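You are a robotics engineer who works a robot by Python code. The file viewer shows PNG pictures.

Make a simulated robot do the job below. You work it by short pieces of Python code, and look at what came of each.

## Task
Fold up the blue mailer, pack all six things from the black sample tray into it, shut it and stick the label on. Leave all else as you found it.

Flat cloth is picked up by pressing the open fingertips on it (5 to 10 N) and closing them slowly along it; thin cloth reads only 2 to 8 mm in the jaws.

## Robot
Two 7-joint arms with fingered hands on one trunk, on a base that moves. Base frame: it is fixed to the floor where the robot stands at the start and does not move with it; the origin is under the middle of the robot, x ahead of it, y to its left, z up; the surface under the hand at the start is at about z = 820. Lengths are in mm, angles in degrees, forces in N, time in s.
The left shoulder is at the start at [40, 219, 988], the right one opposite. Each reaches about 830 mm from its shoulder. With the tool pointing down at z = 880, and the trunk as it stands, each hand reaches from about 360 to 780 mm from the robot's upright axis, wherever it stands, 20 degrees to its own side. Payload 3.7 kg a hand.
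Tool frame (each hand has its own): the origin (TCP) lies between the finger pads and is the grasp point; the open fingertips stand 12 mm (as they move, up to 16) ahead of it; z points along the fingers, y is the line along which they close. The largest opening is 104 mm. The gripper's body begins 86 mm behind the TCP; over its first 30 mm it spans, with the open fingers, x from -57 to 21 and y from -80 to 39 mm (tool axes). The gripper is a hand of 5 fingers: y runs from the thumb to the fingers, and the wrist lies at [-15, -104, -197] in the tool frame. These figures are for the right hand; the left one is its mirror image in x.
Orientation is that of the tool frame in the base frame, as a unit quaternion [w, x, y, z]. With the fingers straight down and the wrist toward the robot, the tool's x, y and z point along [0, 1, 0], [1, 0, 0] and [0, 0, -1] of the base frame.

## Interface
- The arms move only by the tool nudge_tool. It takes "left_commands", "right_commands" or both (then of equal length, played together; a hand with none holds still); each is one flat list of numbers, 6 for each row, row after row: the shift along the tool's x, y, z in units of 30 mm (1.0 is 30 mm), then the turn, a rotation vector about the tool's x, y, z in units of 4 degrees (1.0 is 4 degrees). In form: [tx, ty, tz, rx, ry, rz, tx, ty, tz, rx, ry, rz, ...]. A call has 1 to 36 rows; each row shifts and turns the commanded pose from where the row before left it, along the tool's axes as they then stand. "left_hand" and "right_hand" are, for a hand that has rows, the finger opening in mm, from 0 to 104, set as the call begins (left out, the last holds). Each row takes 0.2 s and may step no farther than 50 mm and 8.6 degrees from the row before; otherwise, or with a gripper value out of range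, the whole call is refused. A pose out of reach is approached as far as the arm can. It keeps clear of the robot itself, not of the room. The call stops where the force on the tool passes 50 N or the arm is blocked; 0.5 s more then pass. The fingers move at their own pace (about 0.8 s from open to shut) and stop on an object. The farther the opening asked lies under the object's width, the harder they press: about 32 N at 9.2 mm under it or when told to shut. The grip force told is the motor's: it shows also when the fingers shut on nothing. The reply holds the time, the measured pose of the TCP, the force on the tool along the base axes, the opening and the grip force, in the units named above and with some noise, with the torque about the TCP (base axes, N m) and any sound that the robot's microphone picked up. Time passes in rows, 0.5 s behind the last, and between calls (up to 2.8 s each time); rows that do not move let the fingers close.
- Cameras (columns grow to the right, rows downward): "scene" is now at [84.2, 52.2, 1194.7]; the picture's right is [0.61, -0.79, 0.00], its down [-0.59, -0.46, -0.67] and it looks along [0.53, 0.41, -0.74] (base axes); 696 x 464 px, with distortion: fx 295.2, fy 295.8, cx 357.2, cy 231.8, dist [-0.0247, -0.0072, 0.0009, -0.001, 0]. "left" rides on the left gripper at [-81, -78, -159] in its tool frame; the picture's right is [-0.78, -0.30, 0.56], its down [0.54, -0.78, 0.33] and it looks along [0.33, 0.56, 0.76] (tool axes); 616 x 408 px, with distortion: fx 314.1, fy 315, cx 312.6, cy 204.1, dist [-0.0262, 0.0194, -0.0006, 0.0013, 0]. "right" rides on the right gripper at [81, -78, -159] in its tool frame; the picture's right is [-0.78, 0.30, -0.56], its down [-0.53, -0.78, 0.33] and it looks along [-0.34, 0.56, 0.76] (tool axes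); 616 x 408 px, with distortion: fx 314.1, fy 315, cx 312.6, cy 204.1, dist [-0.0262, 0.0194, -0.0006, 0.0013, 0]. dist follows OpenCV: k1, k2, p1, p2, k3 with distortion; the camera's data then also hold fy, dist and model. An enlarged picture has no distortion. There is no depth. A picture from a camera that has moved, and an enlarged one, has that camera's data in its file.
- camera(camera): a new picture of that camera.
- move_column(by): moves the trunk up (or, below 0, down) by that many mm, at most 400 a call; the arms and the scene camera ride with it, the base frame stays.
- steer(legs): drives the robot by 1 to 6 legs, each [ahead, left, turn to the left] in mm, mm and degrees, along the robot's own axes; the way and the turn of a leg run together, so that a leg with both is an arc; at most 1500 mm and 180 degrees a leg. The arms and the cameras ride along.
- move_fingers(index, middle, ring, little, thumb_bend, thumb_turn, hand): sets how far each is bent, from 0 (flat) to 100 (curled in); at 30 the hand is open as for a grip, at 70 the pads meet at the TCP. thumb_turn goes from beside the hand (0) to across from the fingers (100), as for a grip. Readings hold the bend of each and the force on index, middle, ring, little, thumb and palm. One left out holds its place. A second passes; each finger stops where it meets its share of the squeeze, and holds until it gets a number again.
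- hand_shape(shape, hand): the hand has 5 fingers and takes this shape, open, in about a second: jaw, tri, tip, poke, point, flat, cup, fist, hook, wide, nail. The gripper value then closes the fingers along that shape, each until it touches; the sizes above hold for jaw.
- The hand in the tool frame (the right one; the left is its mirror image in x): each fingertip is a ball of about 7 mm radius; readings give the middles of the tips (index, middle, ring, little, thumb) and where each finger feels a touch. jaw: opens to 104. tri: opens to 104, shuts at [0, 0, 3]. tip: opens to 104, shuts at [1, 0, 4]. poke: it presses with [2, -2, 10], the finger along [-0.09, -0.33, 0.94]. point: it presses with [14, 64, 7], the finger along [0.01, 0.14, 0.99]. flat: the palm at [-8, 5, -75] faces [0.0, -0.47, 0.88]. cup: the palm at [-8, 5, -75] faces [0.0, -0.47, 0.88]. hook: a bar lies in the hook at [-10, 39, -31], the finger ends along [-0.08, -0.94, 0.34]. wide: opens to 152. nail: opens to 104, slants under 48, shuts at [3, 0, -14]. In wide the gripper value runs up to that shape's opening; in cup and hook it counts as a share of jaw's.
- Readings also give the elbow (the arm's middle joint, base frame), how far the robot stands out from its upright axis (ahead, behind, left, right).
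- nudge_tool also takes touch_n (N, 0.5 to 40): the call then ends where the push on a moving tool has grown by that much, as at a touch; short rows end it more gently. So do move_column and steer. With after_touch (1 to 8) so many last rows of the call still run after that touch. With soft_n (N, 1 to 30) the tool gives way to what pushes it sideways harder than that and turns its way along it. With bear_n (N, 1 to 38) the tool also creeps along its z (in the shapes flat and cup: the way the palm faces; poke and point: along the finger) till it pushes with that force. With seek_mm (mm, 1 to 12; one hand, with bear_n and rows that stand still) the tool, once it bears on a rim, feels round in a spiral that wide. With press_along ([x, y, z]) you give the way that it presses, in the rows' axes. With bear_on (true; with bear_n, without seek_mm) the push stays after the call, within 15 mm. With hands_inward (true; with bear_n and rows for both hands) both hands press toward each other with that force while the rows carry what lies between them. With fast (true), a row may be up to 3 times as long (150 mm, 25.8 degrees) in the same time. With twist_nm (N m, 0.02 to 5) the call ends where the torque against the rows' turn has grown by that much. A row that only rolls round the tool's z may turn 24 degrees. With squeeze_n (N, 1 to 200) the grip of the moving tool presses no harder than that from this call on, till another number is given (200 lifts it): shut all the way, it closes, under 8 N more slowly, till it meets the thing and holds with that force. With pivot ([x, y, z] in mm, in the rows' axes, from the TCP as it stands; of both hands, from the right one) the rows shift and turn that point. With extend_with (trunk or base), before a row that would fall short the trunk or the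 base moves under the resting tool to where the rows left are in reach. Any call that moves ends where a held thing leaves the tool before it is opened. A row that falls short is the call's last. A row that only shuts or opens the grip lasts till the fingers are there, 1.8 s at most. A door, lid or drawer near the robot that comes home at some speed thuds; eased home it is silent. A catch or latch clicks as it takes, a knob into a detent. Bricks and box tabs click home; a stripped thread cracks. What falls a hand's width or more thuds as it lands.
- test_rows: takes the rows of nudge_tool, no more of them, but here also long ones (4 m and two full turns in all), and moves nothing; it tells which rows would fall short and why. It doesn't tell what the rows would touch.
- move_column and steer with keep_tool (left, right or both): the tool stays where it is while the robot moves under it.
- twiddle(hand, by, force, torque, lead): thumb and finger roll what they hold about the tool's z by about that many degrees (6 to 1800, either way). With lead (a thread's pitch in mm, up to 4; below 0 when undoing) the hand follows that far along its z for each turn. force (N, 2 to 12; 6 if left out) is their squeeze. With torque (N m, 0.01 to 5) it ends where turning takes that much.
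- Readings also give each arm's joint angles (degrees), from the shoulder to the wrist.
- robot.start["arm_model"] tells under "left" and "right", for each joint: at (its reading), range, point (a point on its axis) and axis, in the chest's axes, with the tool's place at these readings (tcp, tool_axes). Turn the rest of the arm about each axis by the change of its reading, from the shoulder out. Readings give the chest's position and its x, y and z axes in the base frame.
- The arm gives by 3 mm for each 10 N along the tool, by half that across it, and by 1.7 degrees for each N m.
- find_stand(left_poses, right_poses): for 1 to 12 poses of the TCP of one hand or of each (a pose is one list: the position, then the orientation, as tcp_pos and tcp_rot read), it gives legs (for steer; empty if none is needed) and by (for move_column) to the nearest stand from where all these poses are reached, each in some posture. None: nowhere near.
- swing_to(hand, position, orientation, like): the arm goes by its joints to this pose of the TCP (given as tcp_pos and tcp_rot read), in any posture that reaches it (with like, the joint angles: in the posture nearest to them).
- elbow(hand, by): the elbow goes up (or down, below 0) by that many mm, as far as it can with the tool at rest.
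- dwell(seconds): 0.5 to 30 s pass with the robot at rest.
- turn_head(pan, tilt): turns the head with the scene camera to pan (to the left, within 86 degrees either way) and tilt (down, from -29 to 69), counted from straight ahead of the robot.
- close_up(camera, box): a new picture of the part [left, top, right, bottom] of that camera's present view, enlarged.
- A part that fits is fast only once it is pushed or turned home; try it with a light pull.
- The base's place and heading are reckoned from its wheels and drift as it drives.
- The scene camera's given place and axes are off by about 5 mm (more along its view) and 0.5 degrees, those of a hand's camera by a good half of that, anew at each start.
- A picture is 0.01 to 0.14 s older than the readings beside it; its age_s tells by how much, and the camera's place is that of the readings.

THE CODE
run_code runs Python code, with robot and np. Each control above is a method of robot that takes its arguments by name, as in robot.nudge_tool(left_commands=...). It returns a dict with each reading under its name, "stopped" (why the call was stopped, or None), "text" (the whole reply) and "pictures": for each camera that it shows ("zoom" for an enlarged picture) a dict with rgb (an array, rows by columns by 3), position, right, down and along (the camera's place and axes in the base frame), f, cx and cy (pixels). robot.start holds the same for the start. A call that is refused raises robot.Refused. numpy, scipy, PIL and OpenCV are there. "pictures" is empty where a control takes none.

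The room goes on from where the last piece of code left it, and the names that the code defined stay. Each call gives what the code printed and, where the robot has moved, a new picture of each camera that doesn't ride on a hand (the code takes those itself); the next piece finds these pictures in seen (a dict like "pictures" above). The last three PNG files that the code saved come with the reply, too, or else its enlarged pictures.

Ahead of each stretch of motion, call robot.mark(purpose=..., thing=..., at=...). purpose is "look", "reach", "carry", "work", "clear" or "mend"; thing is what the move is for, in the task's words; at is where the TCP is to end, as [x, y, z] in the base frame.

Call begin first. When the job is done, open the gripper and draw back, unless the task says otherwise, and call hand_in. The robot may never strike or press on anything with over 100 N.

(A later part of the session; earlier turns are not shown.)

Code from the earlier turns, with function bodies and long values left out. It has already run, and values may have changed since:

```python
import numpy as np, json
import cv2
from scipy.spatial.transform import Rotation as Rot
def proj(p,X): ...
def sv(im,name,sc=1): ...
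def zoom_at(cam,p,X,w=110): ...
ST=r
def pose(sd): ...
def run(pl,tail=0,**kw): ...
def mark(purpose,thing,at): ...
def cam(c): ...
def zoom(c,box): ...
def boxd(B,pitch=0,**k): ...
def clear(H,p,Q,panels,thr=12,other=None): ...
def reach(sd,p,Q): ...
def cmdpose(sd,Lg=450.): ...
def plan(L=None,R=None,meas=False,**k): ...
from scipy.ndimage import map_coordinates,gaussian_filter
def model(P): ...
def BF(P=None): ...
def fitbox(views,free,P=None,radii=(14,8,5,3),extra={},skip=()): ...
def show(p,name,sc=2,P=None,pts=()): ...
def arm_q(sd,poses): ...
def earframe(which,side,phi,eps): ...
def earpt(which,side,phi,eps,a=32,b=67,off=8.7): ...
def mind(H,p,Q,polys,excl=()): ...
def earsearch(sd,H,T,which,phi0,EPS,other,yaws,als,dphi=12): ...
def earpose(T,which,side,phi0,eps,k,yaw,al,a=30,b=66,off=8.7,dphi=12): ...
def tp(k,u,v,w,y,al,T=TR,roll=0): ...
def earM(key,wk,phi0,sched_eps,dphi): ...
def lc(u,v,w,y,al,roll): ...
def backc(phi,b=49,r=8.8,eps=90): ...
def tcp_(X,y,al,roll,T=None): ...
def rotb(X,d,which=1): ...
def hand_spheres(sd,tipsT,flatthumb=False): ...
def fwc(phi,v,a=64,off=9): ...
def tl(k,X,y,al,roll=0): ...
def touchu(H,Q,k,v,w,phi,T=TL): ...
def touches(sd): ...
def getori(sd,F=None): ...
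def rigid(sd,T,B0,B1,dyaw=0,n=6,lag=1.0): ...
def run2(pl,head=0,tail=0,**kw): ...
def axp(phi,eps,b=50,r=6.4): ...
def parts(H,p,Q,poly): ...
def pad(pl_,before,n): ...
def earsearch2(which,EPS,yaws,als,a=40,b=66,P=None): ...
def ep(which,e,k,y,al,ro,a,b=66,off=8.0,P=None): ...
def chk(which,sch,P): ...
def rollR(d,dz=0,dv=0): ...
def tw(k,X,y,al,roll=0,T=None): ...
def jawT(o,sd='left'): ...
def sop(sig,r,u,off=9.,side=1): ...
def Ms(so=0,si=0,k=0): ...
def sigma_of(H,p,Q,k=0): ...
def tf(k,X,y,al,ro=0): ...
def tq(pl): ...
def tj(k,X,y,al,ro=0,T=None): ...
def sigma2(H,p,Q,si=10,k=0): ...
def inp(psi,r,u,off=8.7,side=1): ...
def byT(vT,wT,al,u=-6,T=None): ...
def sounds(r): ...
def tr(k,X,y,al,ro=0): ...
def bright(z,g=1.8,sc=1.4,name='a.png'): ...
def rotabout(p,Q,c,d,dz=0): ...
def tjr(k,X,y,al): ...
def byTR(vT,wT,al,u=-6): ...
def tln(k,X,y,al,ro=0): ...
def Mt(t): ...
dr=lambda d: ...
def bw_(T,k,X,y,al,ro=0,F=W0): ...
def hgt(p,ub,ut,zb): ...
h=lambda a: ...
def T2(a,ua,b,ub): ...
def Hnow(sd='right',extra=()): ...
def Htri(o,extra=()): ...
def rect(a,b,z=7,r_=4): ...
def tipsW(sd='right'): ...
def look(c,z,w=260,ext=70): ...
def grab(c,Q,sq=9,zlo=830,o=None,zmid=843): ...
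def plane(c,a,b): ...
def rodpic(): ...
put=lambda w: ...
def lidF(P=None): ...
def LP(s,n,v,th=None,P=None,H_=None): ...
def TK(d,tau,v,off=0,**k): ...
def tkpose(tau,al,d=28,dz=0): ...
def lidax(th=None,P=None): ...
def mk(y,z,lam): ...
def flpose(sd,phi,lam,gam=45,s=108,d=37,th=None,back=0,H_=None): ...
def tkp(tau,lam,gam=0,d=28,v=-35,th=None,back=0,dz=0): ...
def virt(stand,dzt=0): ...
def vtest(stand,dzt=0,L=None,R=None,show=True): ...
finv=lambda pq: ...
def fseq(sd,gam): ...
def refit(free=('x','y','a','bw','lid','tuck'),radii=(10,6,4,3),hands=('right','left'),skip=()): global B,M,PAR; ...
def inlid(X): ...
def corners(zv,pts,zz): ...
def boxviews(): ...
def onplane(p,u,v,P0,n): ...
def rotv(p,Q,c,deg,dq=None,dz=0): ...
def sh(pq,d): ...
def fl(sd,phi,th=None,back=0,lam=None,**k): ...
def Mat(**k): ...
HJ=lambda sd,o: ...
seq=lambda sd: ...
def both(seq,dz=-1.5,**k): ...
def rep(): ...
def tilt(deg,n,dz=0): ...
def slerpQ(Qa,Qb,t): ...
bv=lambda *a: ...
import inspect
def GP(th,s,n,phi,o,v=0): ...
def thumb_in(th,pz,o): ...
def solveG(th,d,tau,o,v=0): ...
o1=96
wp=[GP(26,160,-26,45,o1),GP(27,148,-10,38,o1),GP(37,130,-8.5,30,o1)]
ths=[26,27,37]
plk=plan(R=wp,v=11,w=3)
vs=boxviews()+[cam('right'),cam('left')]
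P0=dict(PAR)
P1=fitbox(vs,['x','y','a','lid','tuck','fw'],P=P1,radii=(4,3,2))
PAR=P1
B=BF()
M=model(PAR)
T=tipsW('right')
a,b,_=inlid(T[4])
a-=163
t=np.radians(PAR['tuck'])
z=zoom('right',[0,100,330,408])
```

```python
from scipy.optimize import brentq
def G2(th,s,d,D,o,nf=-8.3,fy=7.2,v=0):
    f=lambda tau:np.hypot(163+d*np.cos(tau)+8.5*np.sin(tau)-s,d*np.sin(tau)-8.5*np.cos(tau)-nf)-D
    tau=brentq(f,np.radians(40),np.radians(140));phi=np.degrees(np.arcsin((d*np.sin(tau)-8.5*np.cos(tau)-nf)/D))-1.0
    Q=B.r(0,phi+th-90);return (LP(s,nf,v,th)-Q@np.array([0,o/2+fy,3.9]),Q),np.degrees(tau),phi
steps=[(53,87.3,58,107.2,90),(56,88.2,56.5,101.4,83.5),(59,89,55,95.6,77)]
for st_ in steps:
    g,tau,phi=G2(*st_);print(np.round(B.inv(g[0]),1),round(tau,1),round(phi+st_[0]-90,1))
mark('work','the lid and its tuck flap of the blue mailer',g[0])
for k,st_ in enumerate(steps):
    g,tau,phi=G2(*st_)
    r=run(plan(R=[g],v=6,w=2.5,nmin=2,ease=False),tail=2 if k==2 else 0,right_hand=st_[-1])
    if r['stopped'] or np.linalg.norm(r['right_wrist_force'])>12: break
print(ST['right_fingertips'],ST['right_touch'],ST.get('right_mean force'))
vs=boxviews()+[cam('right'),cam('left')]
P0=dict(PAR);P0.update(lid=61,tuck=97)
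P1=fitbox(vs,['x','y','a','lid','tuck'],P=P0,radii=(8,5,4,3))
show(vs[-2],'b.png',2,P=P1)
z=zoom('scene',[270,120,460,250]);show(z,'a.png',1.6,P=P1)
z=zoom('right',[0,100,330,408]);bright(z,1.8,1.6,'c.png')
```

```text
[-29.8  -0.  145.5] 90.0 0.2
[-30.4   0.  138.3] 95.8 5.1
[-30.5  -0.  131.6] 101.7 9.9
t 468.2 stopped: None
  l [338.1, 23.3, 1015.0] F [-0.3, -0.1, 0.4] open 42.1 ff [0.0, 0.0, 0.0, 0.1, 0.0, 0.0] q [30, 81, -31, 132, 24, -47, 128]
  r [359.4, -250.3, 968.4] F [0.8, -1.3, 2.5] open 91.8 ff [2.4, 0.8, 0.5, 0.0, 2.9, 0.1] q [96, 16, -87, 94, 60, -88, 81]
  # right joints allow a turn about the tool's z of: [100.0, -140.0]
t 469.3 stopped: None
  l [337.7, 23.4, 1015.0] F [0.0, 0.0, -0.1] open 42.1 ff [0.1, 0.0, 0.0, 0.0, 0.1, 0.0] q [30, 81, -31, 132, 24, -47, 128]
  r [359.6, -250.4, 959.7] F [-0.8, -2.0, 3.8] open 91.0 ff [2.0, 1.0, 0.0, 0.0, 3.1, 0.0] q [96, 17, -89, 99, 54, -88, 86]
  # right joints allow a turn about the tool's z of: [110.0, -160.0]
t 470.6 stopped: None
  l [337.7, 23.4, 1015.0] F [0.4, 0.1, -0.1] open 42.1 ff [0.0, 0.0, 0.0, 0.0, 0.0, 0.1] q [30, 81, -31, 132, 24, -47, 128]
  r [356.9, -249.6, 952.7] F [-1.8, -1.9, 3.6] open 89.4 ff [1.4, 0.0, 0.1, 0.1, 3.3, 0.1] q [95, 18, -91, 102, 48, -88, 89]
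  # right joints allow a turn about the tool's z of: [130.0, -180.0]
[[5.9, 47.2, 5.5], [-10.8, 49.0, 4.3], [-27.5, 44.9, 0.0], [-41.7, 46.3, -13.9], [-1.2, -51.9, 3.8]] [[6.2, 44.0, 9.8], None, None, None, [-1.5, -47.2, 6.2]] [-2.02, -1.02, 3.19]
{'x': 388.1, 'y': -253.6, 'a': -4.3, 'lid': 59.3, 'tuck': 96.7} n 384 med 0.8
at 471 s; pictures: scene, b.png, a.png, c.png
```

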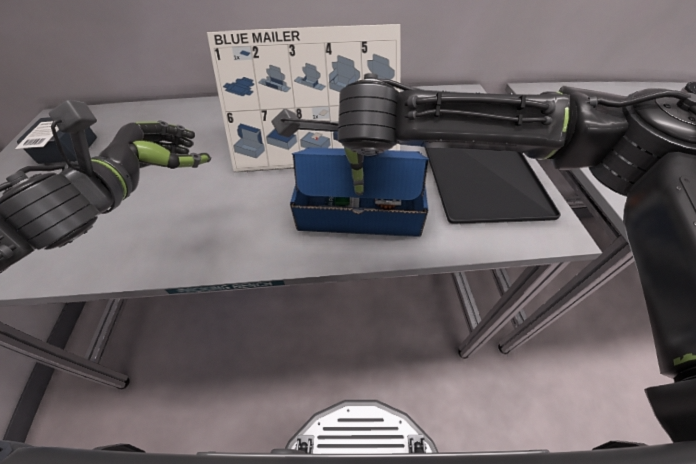

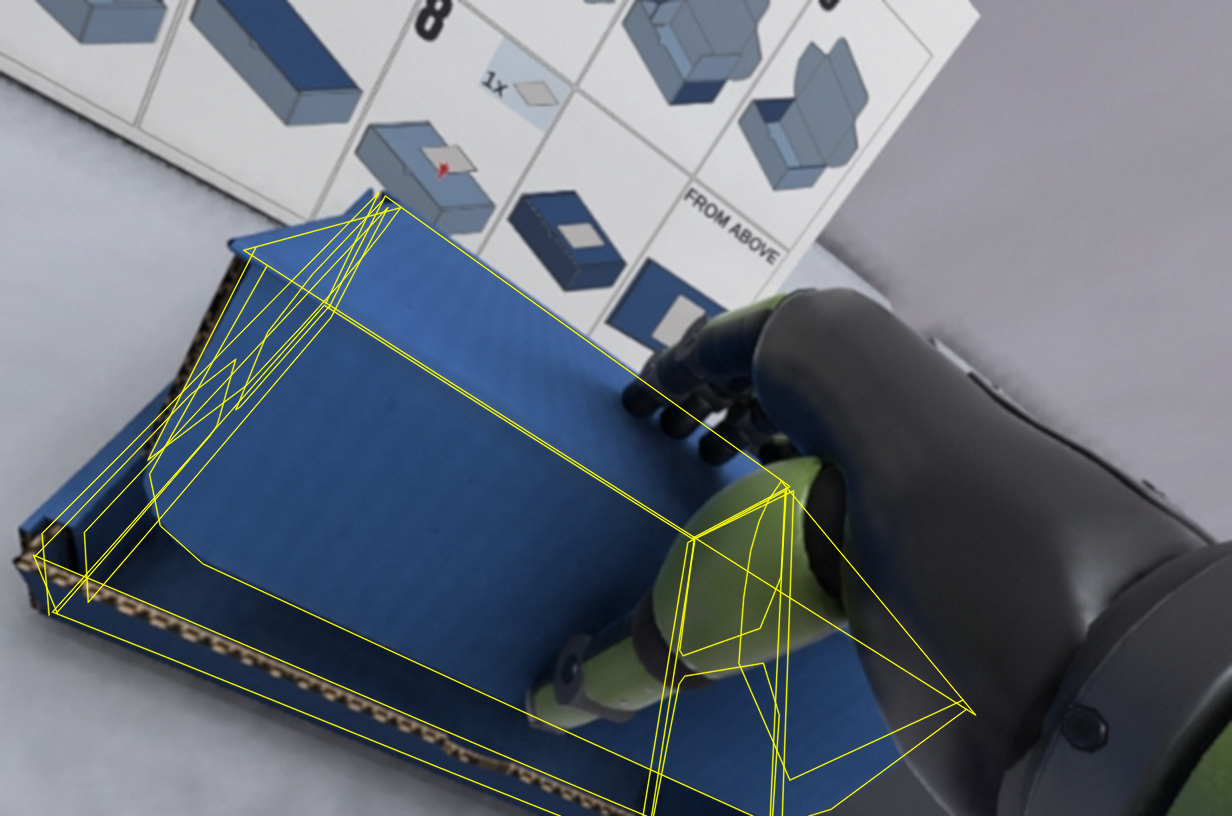

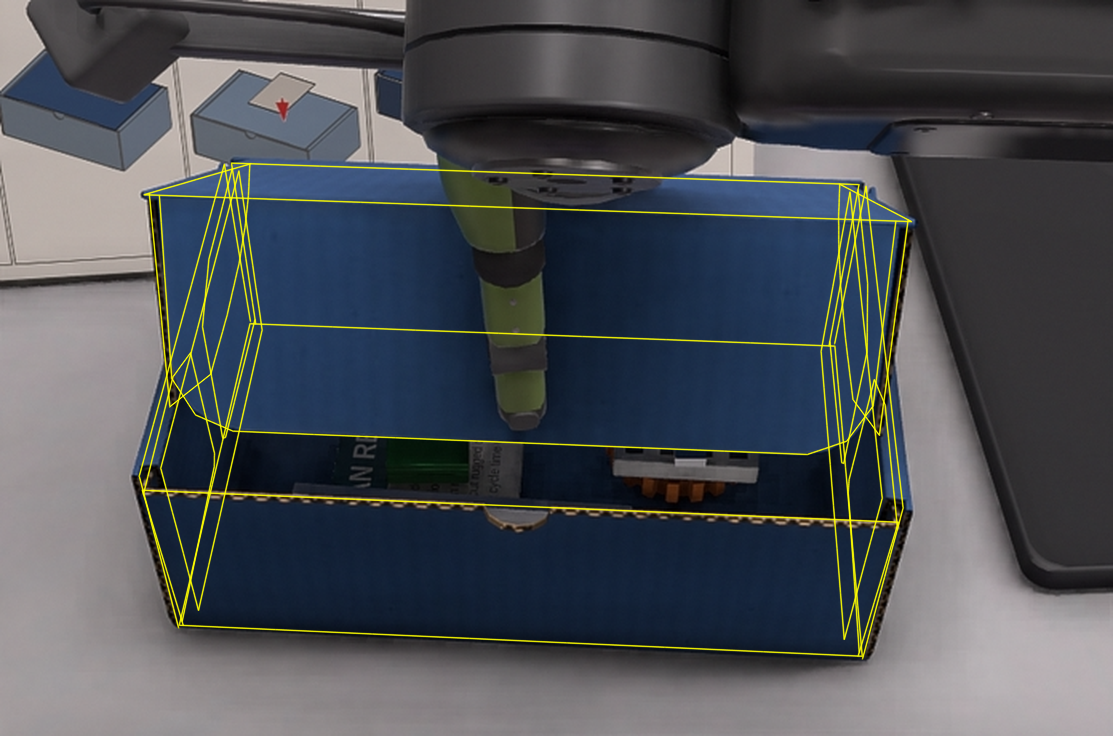

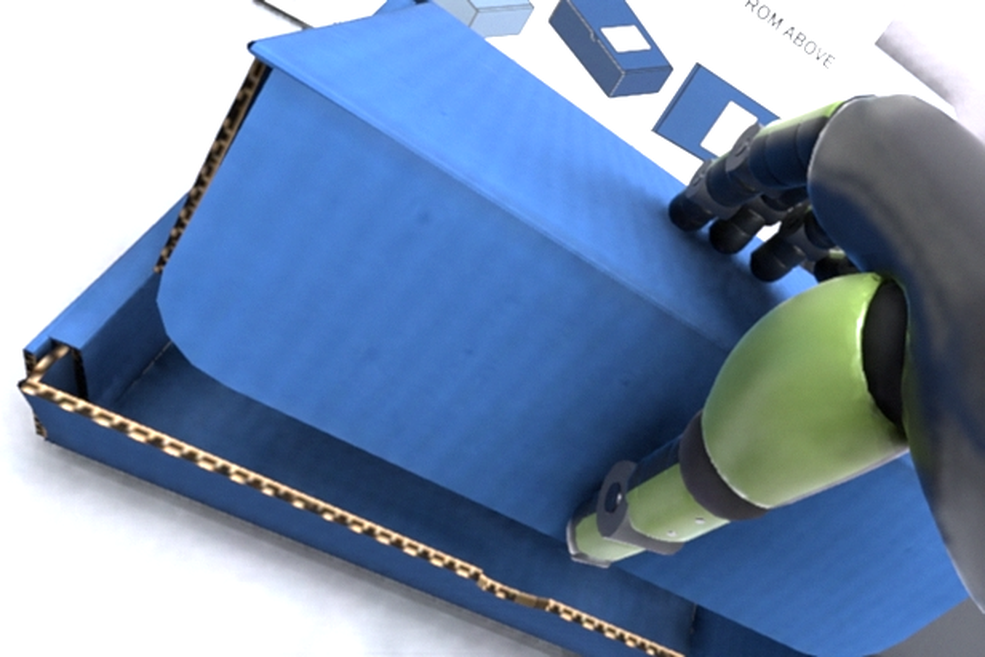

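```python
P1=fitbox(vs,['x','y','a','lid','tuck','fw'],P=P1,radii=(4,3,2))
PAR=P1;B=BF();M=model(PAR);print(lidF())
def state():
    T=tipsW('right')
    for t in T: print(np.round(B.inv(t),1),inlid(t))
    a,b,_=inlid(T[4]);a-=163;t=np.radians(PAR['tuck']);print('d',round(a*np.cos(t)+b*np.sin(t),1),'off',round(a*np.sin(t)-b*np.cos(t),1))
    print('fw',np.round(B.inv(M['fw'][1]),1),'corner',np.round(B.inv(M['tuck'][0]),1),'tip',np.round(B.inv(M['tuck'][3]),1))
    print(np.round(B.inv(cmdpose('right')[0]),1),np.round(B.inv(pose('right')[0]),1),getori('right'))
state()
print(ST['text'])
# fits from each camera alone
for nm,v_ in(('scene',vs[:4]),('right+scene',vs[:5])):
    fitbox(v_,['x','lid','tuck','fw'],P=PAR,radii=(4,3,2))
z=zoom('right',[180,290,330,400]);bright(z,2.2,1.6,'c.png')
z=zoom_at('scene',cam('scene'),B.p(-88,0,100),45);bright(z,2.2,1.4,'a.png')
```

```text
{'x': 387.1, 'y': -253.6, 'a': -4.4, 'lid': 59.1, 'tuck': 97.5, 'fw': 87.1} n 369 med 0.55
(array([87.18646226, 82.64526409]), 57.047573315600744)
[ 17.    7.8 135.1] [87.4 -5.9  7.8]
[ 18.7  -8.9 136.6] [86.8 -8.  -8.9]
[ 14.  -25.6 140.2] [ 92.7  -8.5 -25.6]
[ 13.2 -39.8 154.1] [101.  -19.7 -39.8]
[-80.9   0.2 120.3] [161.6  59.8   0.2]
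d 59.5 off 6.4
fw [ -88.2 -125.5   81.1] corner [ -49.6 -112.   171.3] tip [-81.9 -93.  103.6]
[-2.840e+01  1.000e-01  1.317e+02] [-30.4   1.6 132.7] [0.3 9.6 0. ]
clock: 470.6
left_tcp_pos: [337.7, 23.4, 1015.0]
left_tcp_rot: [0.477, 0.397, 0.77, -0.15]
left_wrist_force: [0.4, 0.1, -0.1]
left_mean force: [0.03, -0.03, 0.12]
left_moment: [0.03, -0.01, 0.0]
left_grip_width: 42.1
left_finger_force: 0.1
left_shape: jaw
left_bend: [54.0, 54.0, 54.0, 54.0, 54.0, 100.0]
left_finger forces: [0.0, 0.0, 0.0, 0.0, 0.0, 0.1]
left_fingertips: [[-5.9, 27.7, 3.7], [10.4, 27.8, 2.4], [28.0, 29.2, 0.0], [42.1, 30.5, -12.1], [0.2, -28.2, 2.5]]
left_joint angles: [30.0, 80.6, -30.8, 132.2, 24.2, -47.3, 128.2]
left_elbow: [-79.0, 285.4, 1062.4]
right_tcp_pos: [356.9, -249.6, 952.7]
right_tcp_rot: [0.061, 0.729, 0.679, 0.057]
right_wrist_force: [-1.8, -1.9, 3.6]
right_mean force: [-2.02, -1.02, 3.19]
right_moment: [0.01, 0.06, 0.03]
right_grip_width: 89.4
right_finger_force: 5.0
right_shape: wide
right_bend: [39.0, 38.0, 41.0, 41.0, 33.0, 98.0]
right_finger forces: [1.4, 0.0, 0.1, 0.1, 3.3, 0.1]
right_fingertips: [[5.9, 47.2, 5.5], [-10.8, 49.0, 4.3], [-27.5, 44.9, 0.0], [-41.7, 46.3, -13.9], [-1.2, -51.9, 3.8]]
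right_touch: [[6.2, 44.0, 9.8], -, -, -, [-1.5, -47.2, 6.2]]
right_joint angles: [94.7, 17.5, -91.1, 102.4, 47.9, -88.0, 89.1]
right_elbow: [168.7, -545.7, 1133.0]
right joints allow a turn about the tool's z of: [130.0, -180.0]
trunk travel left (down, up): [-346.0, 126.0]
robot x, y, heading: [-174.2, -247.1, -1.0]
stands out: [597.0, 377.0, 604.0, 347.0]
chest position: [-171.9, -242.9, 1107.1]
chest axes: [[0.9998, -0.0178, -0.0008], [0.0178, 0.9998, -0.0014], [0.0008, 0.0014, 1.0]]
head pan, tilt: [-0.1, 52.0]
{'x': 387.0, 'lid': 58.2, 'tuck': 91.3, 'fw': 87.7} n 241 med 0.26
{'x': 385.7, 'lid': 59.0, 'tuck': 98.7, 'fw': 88.1} n 345 med 0.49
at 471 s; pictures: scene, c.png, a.png
```

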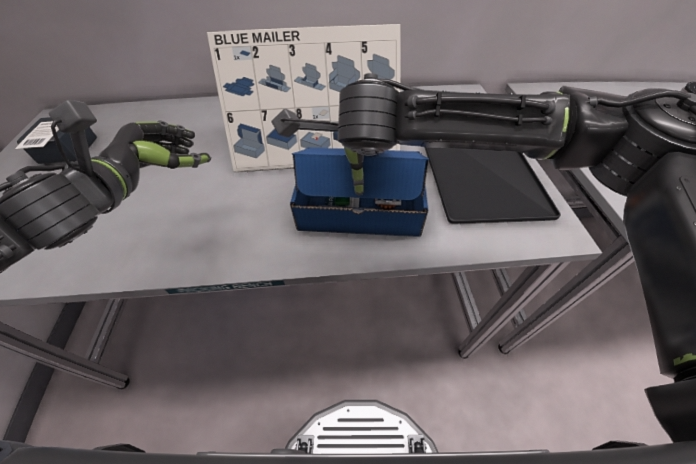

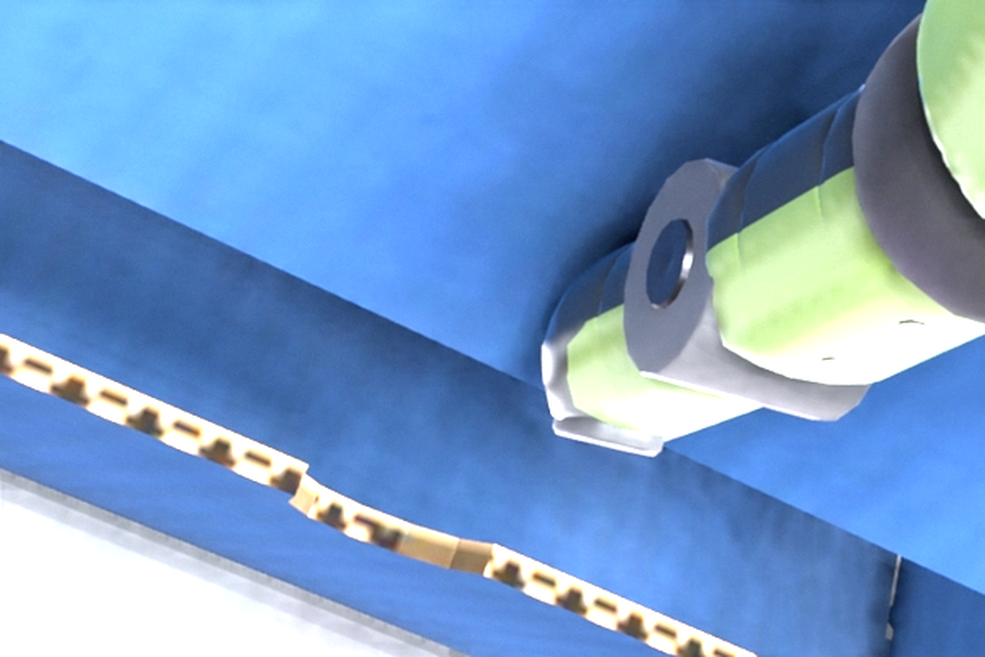

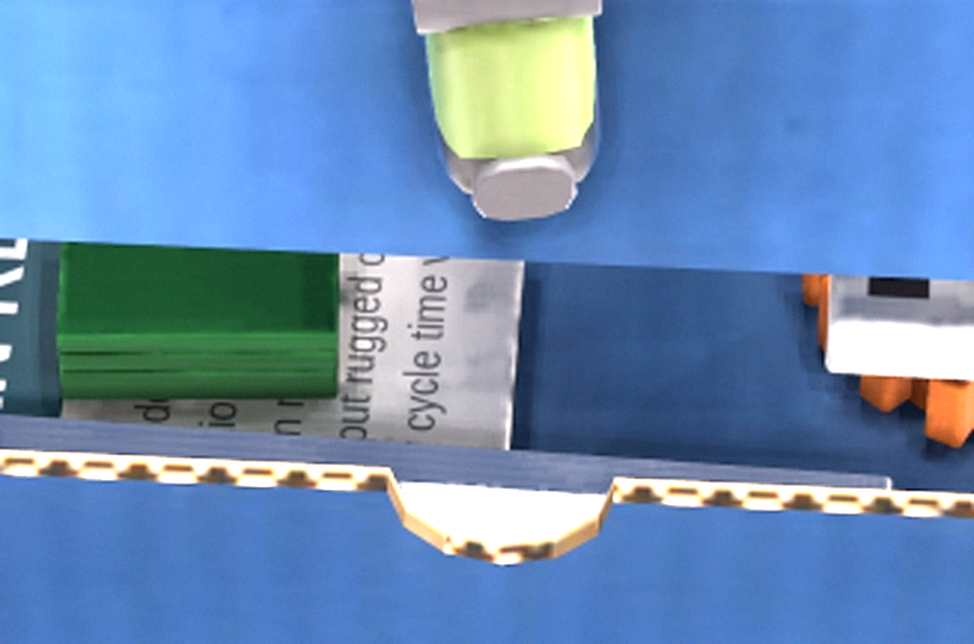

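```python
def rotH(pz,dth,ds=0,dn=0,th=None):
    p,Q=pz;Hh=LP(0,0,0);V=B.R@np.array([0,1.,0]);Rr=Rot.from_rotvec(-np.radians(dth)*V).as_matrix()
    S,N,_=lidax(lidF()[1]+dth)
    return (Hh+Rr@(p-Hh)+ds*S+dn*N,Rr@Q)
g=rotH(cmdpose('right'),4,ds=-3.5);print(np.round(B.inv(g[0]),1))
mark('work','the tuck flap of the blue mailer, into the box',g[0])
r=run(plan(R=[g],v=4,w=1.5,nmin=3,ease=False),tail=2,right_hand=70)
print(ST['right_fingertips'],ST['right_touch'],ST.get('right_mean force'))
vs=boxviews()+[cam('right'),cam('left')]
P0=dict(PAR);P0.update(lid=64,tuck=101)
P1=fitbox(vs,['x','y','a','lid','tuck','fw'],P=P0,radii=(6,4,3,2))
PAR=P1;B=BF();M=model(PAR);state()
show(vs[-2],'b.png',2,P=P1)
z=zoom('scene',[270,120,460,250]);bright(z,1.8,1.5,'a.png')
z=zoom('right',[0,100,330,408]);bright(z,1.8,1.6,'c.png')
```

```text
[-2.850e+01  1.000e-01  1.218e+02]
t 471.8 stopped: None
  l [337.8, 24.2, 1014.5] F [-0.5, 0.4, -0.3] open 42.1 ff [0.0, 0.0, 0.0, 0.1, 0.0, 0.0] q [30, 80, -31, 132, 24, -47, 128]
  r [356.2, -249.9, 941.9] F [-2.0, 0.6, 2.9] open 84.7 ff [3.1, 0.4, 0.4, 0.0, 3.1, 0.0] q [93, 18, -93, 105, 42, -88, 93]
  # right joints allow a turn about the tool's z of: [110.0, -220.0]
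[[6.1, 47.8, 4.0], [-10.3, 48.3, 4.2], [-26.1, 44.6, 0.0], [-41.9, 45.2, -12.6], [0.2, -50.9, 3.1]] [[5.3, 42.6, 8.4], [-10.9, 44.2, 8.4], None, None, [0.1, -46.3, 6.4]] [-2.83, 0.16, 3.97]
{'x': 391.3, 'y': -252.6, 'a': -3.5, 'lid': 62.4, 'tuck': 95.2, 'fw': 85.2} n 350 med 0.66
[ 12.2   6.1 129.5] [88.3 -3.5  6.1]
[ 12.5 -10.3 129.4] [ 88.   -3.6 -10.3]
[  7.8 -26.  132.6] [ 93.7  -3.9 -26. ]
[  5.1 -41.8 144.9] [102.1 -13.4 -41.8]
[-83.9   1.4 106.7] [160.4  64.    1.4]
d 64.0 off 3.2
fw [ -90.9 -125.5   80.9] corner [ -54.3 -112.   163.5] tip [-85.5 -93.   95.3]
[-33.1  -1.2 121.5] [-35.2   0.6 121.9] [-0.7 13.9  0.1]
at 472 s; pictures: scene, b.png, a.png, c.png
```

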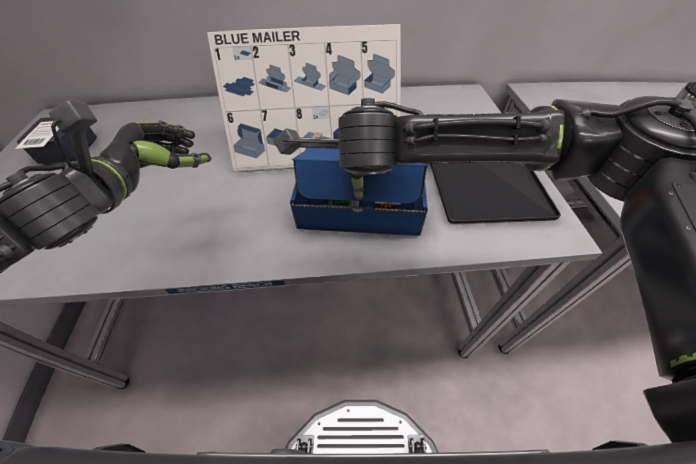

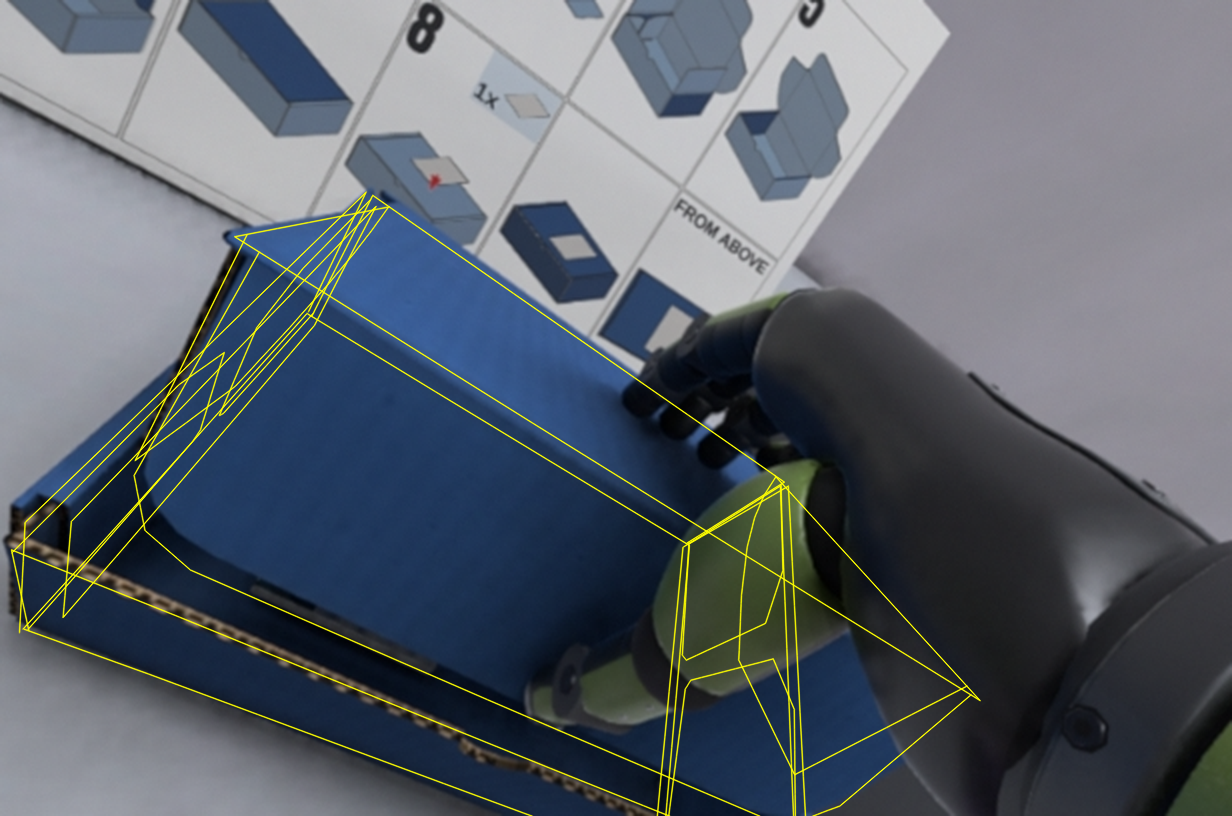

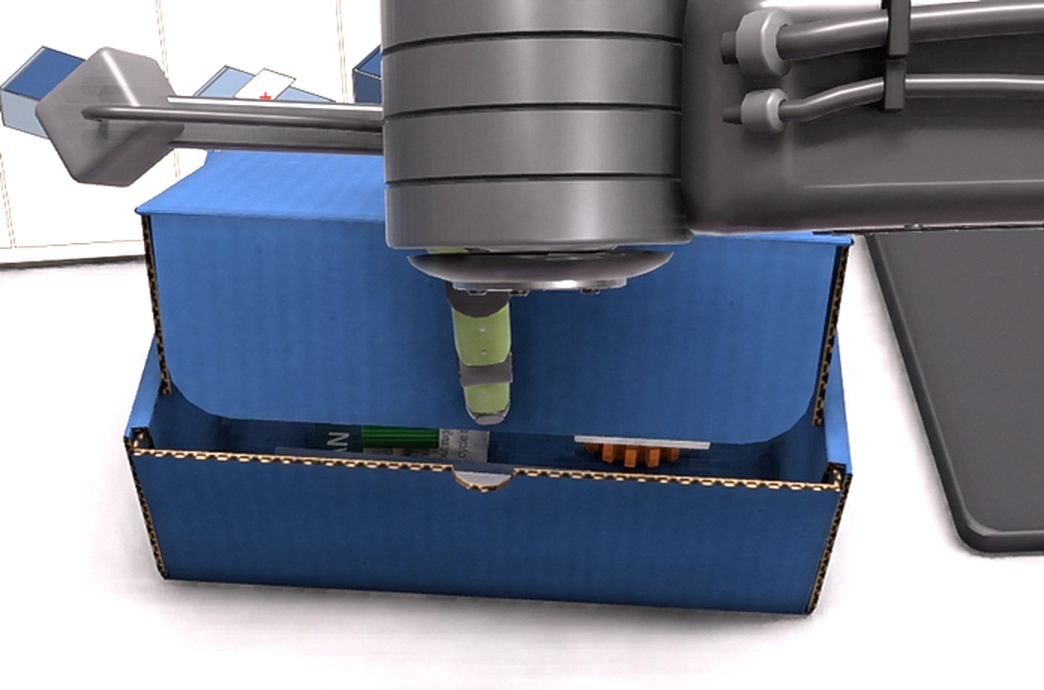

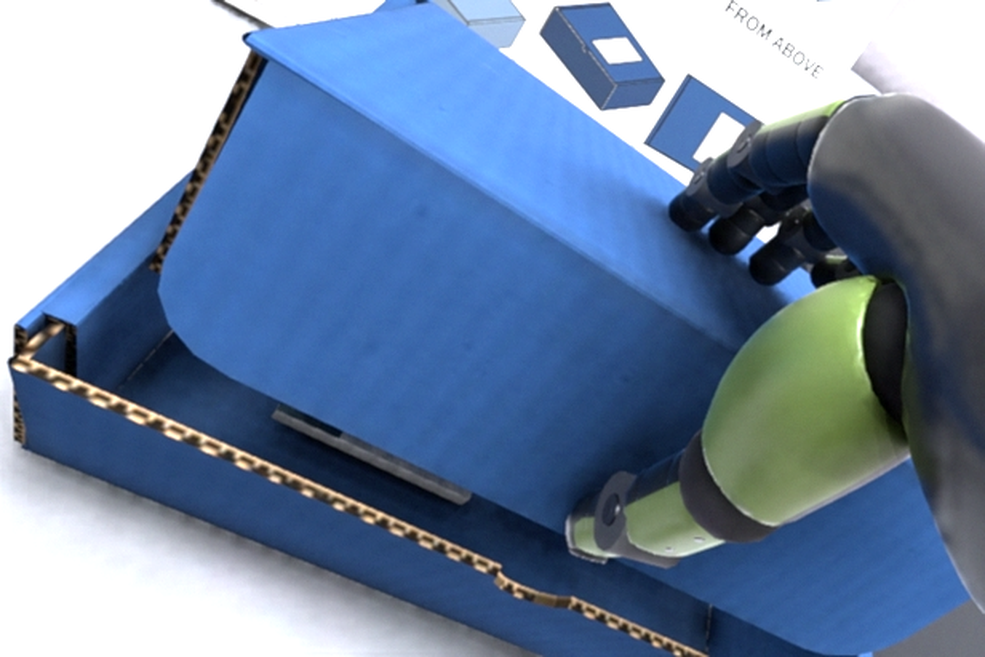

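```python
for pit in(0,2,-2):
    P0=dict(PAR);P0.update(x=388,y=-253.6,a=-4.4,lid=63,tuck=101,fw=86,pitch=pit)
    P2=fitbox(vs,['x','y','a','lid','tuck','fw','pitch'],P=P0,radii=(5,4,3,2))
show(vs[-2],'b.png',2,P=P2)
z=zoom('scene',[270,120,460,250]);show(z,'a.png',1.6,P=P2)
show(vs[-1],'c.png',2,P=P2)
```

```text
{'x': 395.9, 'y': -254.3, 'a': -4.8, 'lid': 61.9, 'tuck': 100.8, 'fw': 87.8, 'pitch': 4.6} n 344 med 0.28
{'x': 395.5, 'y': -254.3, 'a': -4.9, 'lid': 61.8, 'tuck': 101.3, 'fw': 88.1, 'pitch': 4.7} n 344 med 0.27
{'x': 388.9, 'y': -253.2, 'a': -4.8, 'lid': 63.6, 'tuck': 97.8, 'fw': 85.5, 'pitch': -1.9} n 361 med 0.46
at 472 s; pictures: b.png, a.png, c.png
```

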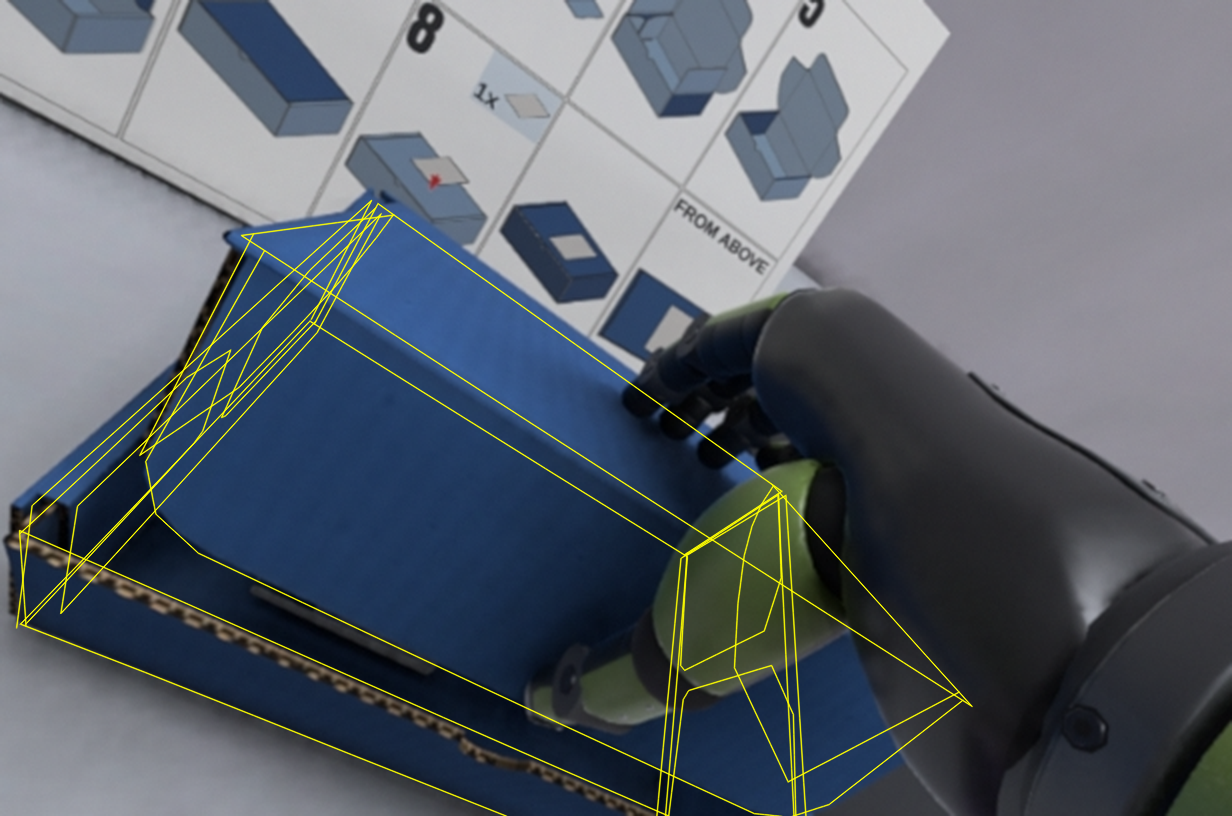

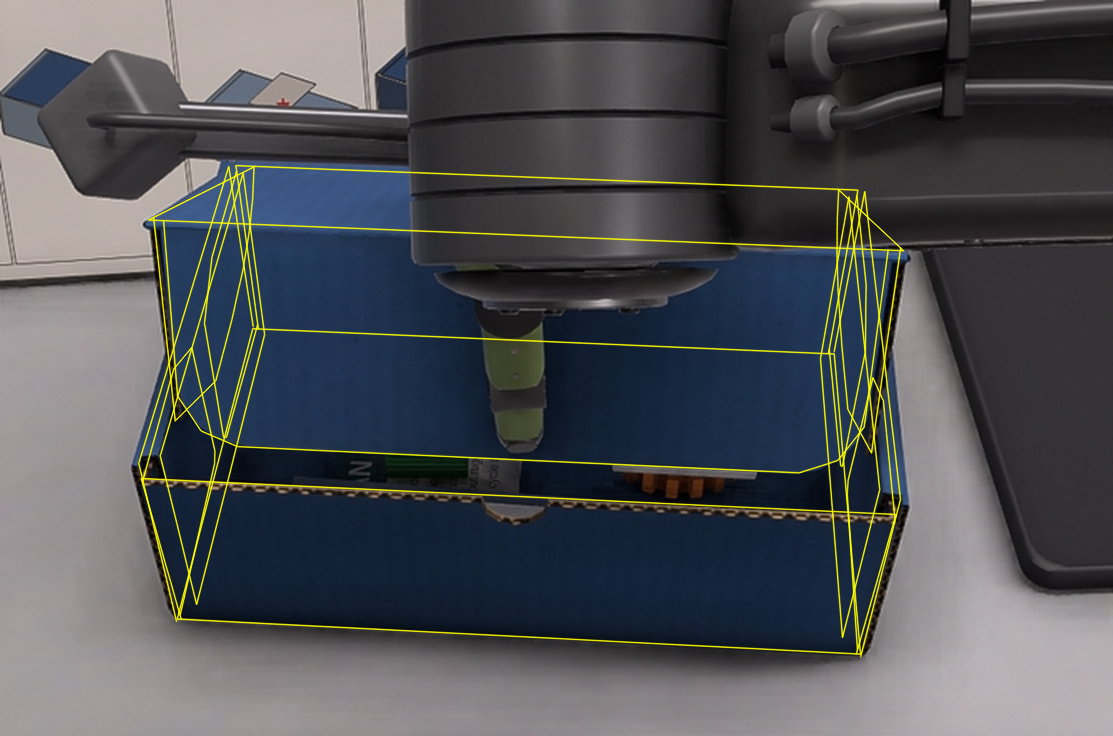

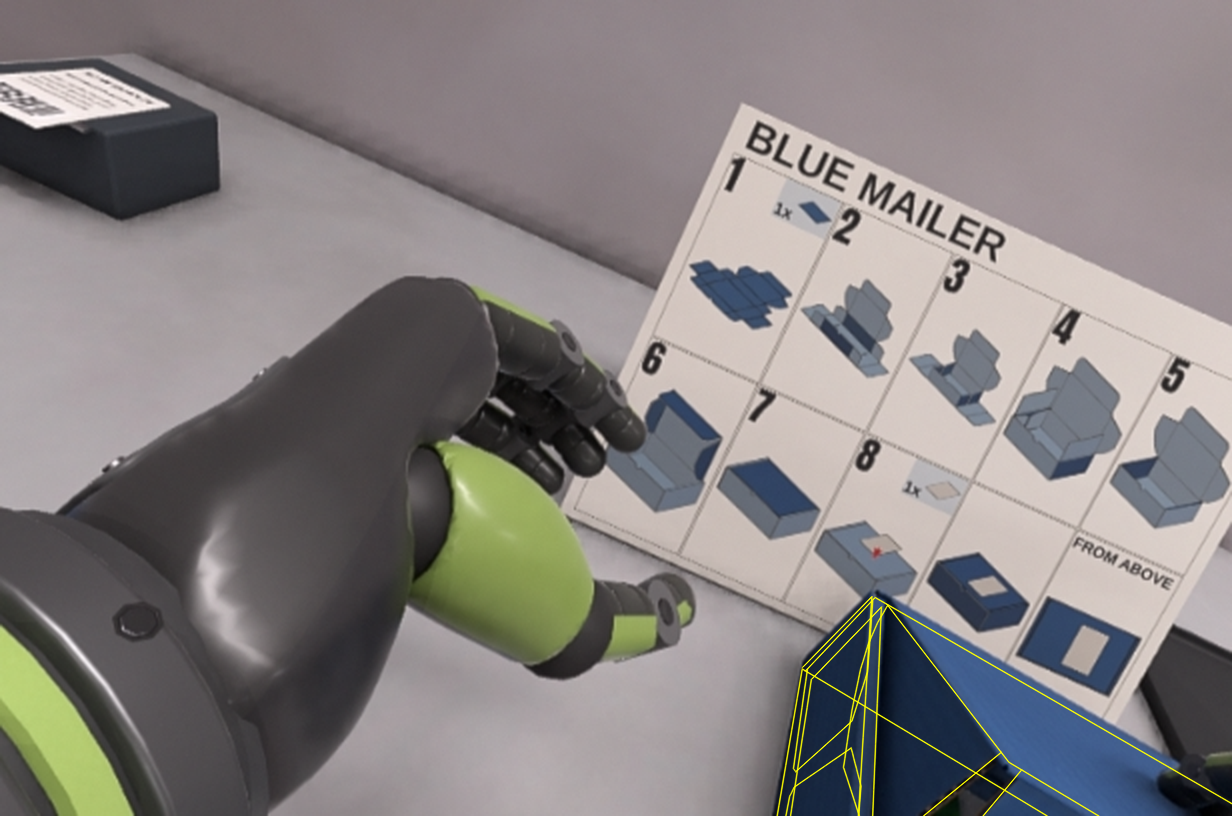

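```python
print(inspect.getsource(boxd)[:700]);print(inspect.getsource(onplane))
PAR.update(x=388,y=-253.6,a=-4.5,lid=63,tuck=101,fw=86,pitch=0);B=BF();M=model(PAR)
def prof(p,v,u0,w0,u1,w1,n=300):
    t=np.linspace(0,1,n);out=[]
    for dv in(-4,-2,0,2,4):
        X=np.array([B.p(u0+(u1-u0)*a,v+dv,w0+(w1-w0)*a) for a in t]);uv=proj(p,X)
        out.append(np.stack([map_coordinates(p['rgb'][...,c].astype(float),[uv[:,1],uv[:,0]],order=1) for c in range(3)],1))
    return t,np.mean(out,0)
zr=zoom('right',[60,230,260,408]);zs=zoom('scene',[310,180,390,240])
def rect(p,w,ur,vr,res=8):
    us=np.arange(ur[1],ur[0],-1/res);vv=np.arange(vr[1],vr[0],-1/res);U,V=np.meshgrid(us,vv,indexing='ij')
    X=B.p(0,0,w)+U[...,None]*B.R[:,0]+V[...,None]*B.R[:,1];uv=proj(p,X.reshape(-1,3)).reshape(*U.shape,2).astype(np.float32)
    im=cv2.remap(np.clip(p['rgb']*2.0,0,255).astype(np.uint8),uv[...,0],uv[...,1],cv2.INTER_LINEAR)
    for u in range(int(ur[0]),int(ur[1]),5):
        y=int((ur[1]-u)*res);cv2.line(im,(0,y),(25,y),(255,255,0),1);cv2.putText(im,str(u),(28,y+4),0,.4,(255,255,0),1)
    return im
a_=rect(zr,81,(-135,-50),(-10,70));b_=rect(zs,81,(-135,-50),(-10,70))
sv(np.hstack([a_,b_]),'a.png',1)
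print(B.inv(np.array(zr['position'])),B.inv(np.array(zs['position'])))
```

```text
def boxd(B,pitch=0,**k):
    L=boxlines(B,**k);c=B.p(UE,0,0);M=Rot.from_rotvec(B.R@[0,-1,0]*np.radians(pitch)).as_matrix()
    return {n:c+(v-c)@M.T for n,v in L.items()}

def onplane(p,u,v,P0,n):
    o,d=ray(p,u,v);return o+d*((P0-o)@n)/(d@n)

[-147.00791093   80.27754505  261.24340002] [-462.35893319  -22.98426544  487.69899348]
at 472 s; pictures: a.png
```

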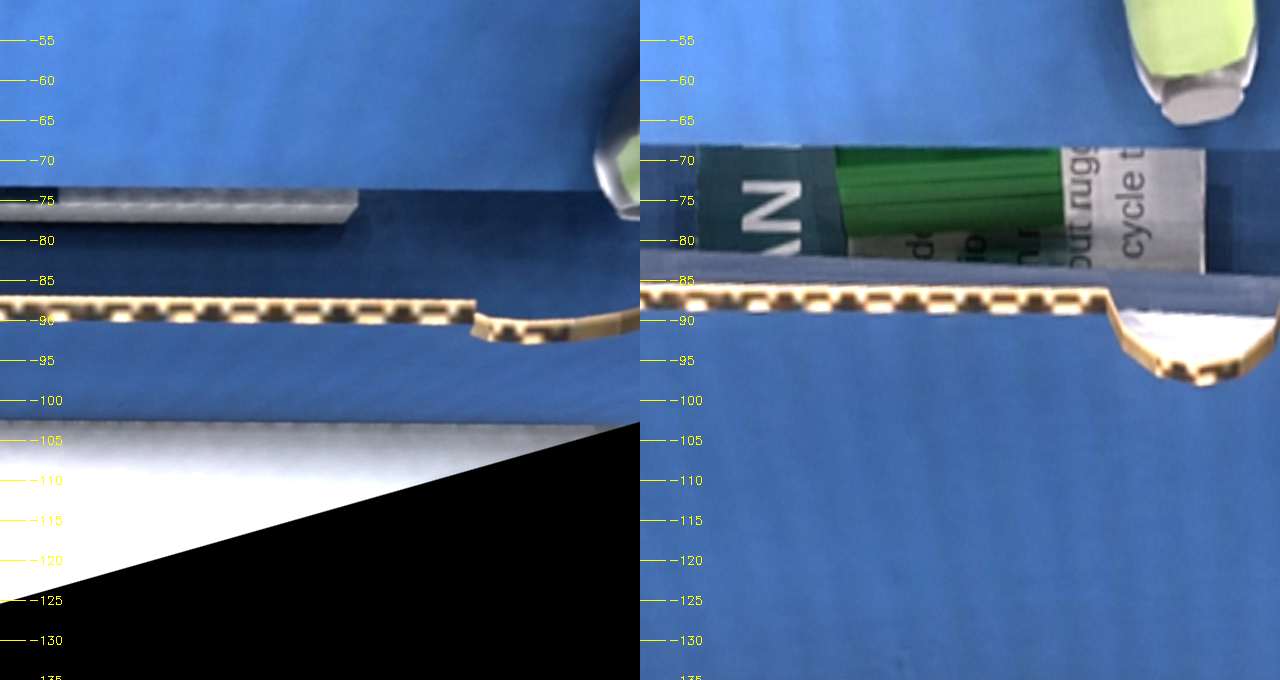

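```python
PAR.update(lid=62.9,tuck=103,fw=86.5);B=BF();M=model(PAR);state()
pc,Qc=cmdpose('right');pm,Qm=pose('right')
Ft=np.array([0,47.8,4.0]);Tt=np.array([0,-50.9,3.1]);lag=pc-pm
al0=getori('right')[1];s0,n0,_=inlid(pm+Qm@Ft);print(al0,s0,n0)
def FP(th,s,al,n=n0,Ft=Ft):
    Q=B.r(0,al);return (LP(s,n,0,th)-Q@Ft,Q)
wp=[FP(65,s0,al0+3.6),FP(69,s0+.5,al0+5.5),FP(73,s0+3,al0+1.5),FP(77.5,s0+7,al0-4)]
for k,g in enumerate(wp): print(np.round(B.inv(g[0]),1),'thumb',np.round(B.inv(g[0]+g[1]@Tt),1),'free',np.round(B.inv(g[0]+g[1]@np.array([0,-43,3])),1))
wp=[(p+lag*np.array([1,0,0])*f,Q) for (p,Q),f in zip(wp,(1,1,.5,0))]
plm=plan(R=wp,v=4,w=1.8);print(len(plm['right'][1]),tq(plm))
```

```text
[ 15.3   7.6 129.5] [85.6 -5.9  7.6]
[ 16.   -8.8 129.4] [85.  -6.1 -8.8]
[ 11.5 -24.7 132.6] [ 90.5  -6.6 -24.7]
[  9.1 -40.5 144.9] [ 98.5 -16.3 -40.5]
[-80.7   1.1 106.7] [158.2  60.9   1.1]
d 60.4 off 9.0
fw [ -89.1 -125.5   81.1] corner [ -55.1 -112.   162.2] tip [-76.  -93.   90.1]
[-29.8  -0.6 121.5] [-32.    1.2 121.9] [ 0.3 13.9  0.1]
13.9 85.5 -5.9
[-34.6  -0.  113.6] thumb [-82.2   0.   95.3] free [-74.7   0.   97.8]
[-37.4  -0.  106.9] thumb [-84.4  -0.   87. ] free [-77.   -0.   89.8]
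[-42.9   0.  105.3] thumb [-91.1  -0.   88.8] free [-83.5   0.   91. ]
[-49.6  -0.  104.1] thumb [-99.2  -0.   92.3] free [-91.5  -0.   93.8]
11 every row is in reach
at 472 s; pictures: scene
```

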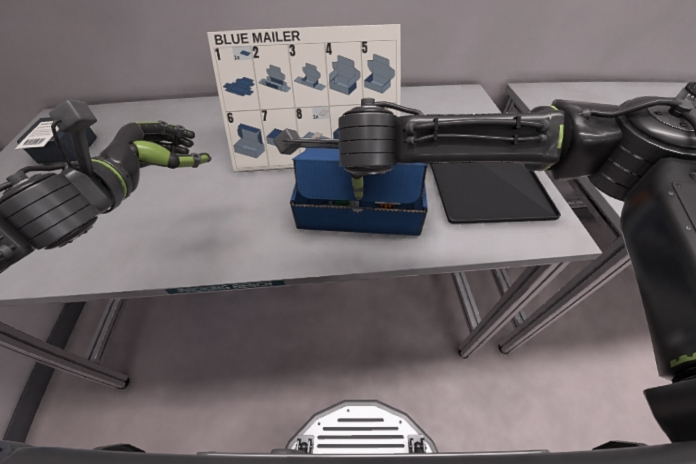

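```python
mark('work','the tuck flap of the blue mailer, into the box',wp[-1][0])
r=run(plm,tail=2,touch_n=12)
print(ST['right_fingertips'],ST['right_touch'],ST.get('right_mean force'))
vs=boxviews()+[cam('right'),cam('left')]
P0=dict(PAR);P0.update(lid=78,tuck=92)
P1=fitbox(vs,['x','y','a','lid','tuck','fw'],P=P0,radii=(6,4,3,2))
show(vs[-2],'b.png',2,P=P1)
z=zoom('scene',[270,120,460,250]);bright(z,1.8,1.5,'a.png')
z=zoom('right',[0,100,330,408]);bright(z,1.8,1.6,'c.png')
```

```text
t 475.0 stopped: None
  l [338.0, 24.1, 1014.5] F [-0.4, -0.4, 0.5] open 42.1 ff [0.0, 0.0, 0.1, 0.1, 0.0, 0.1] q [30, 81, -31, 132, 24, -47, 128]
  r [339.2, -248.2, 927.7] F [1.5, -0.1, 4.3] open 75.1 ff [3.1, 2.9, 0.0, 0.1, 1.3, 0.0] q [92, 17, -93, 107, 44, -90, 94]
  # right joints allow a turn about the tool's z of: [100.0, -220.0]
[[5.9, 43.7, 3.9], [-11.2, 48.0, 3.3], [-27.3, 40.0, -0.1], [-41.5, 40.9, -11.8], [-0.2, -42.6, 4.2]] [[7.4, 42.0, 9.2], [-9.4, 47.7, 11.9], None, None, [0.0, -36.4, 6.0]] [2.64, -0.35, 4.3]
{'x': 384.8, 'y': -252.8, 'a': -4.9, 'lid': 67.9, 'tuck': 90.2, 'fw': 87.3} n 309 med 0.31
at 475 s; pictures: scene, b.png, a.png, c.png
```

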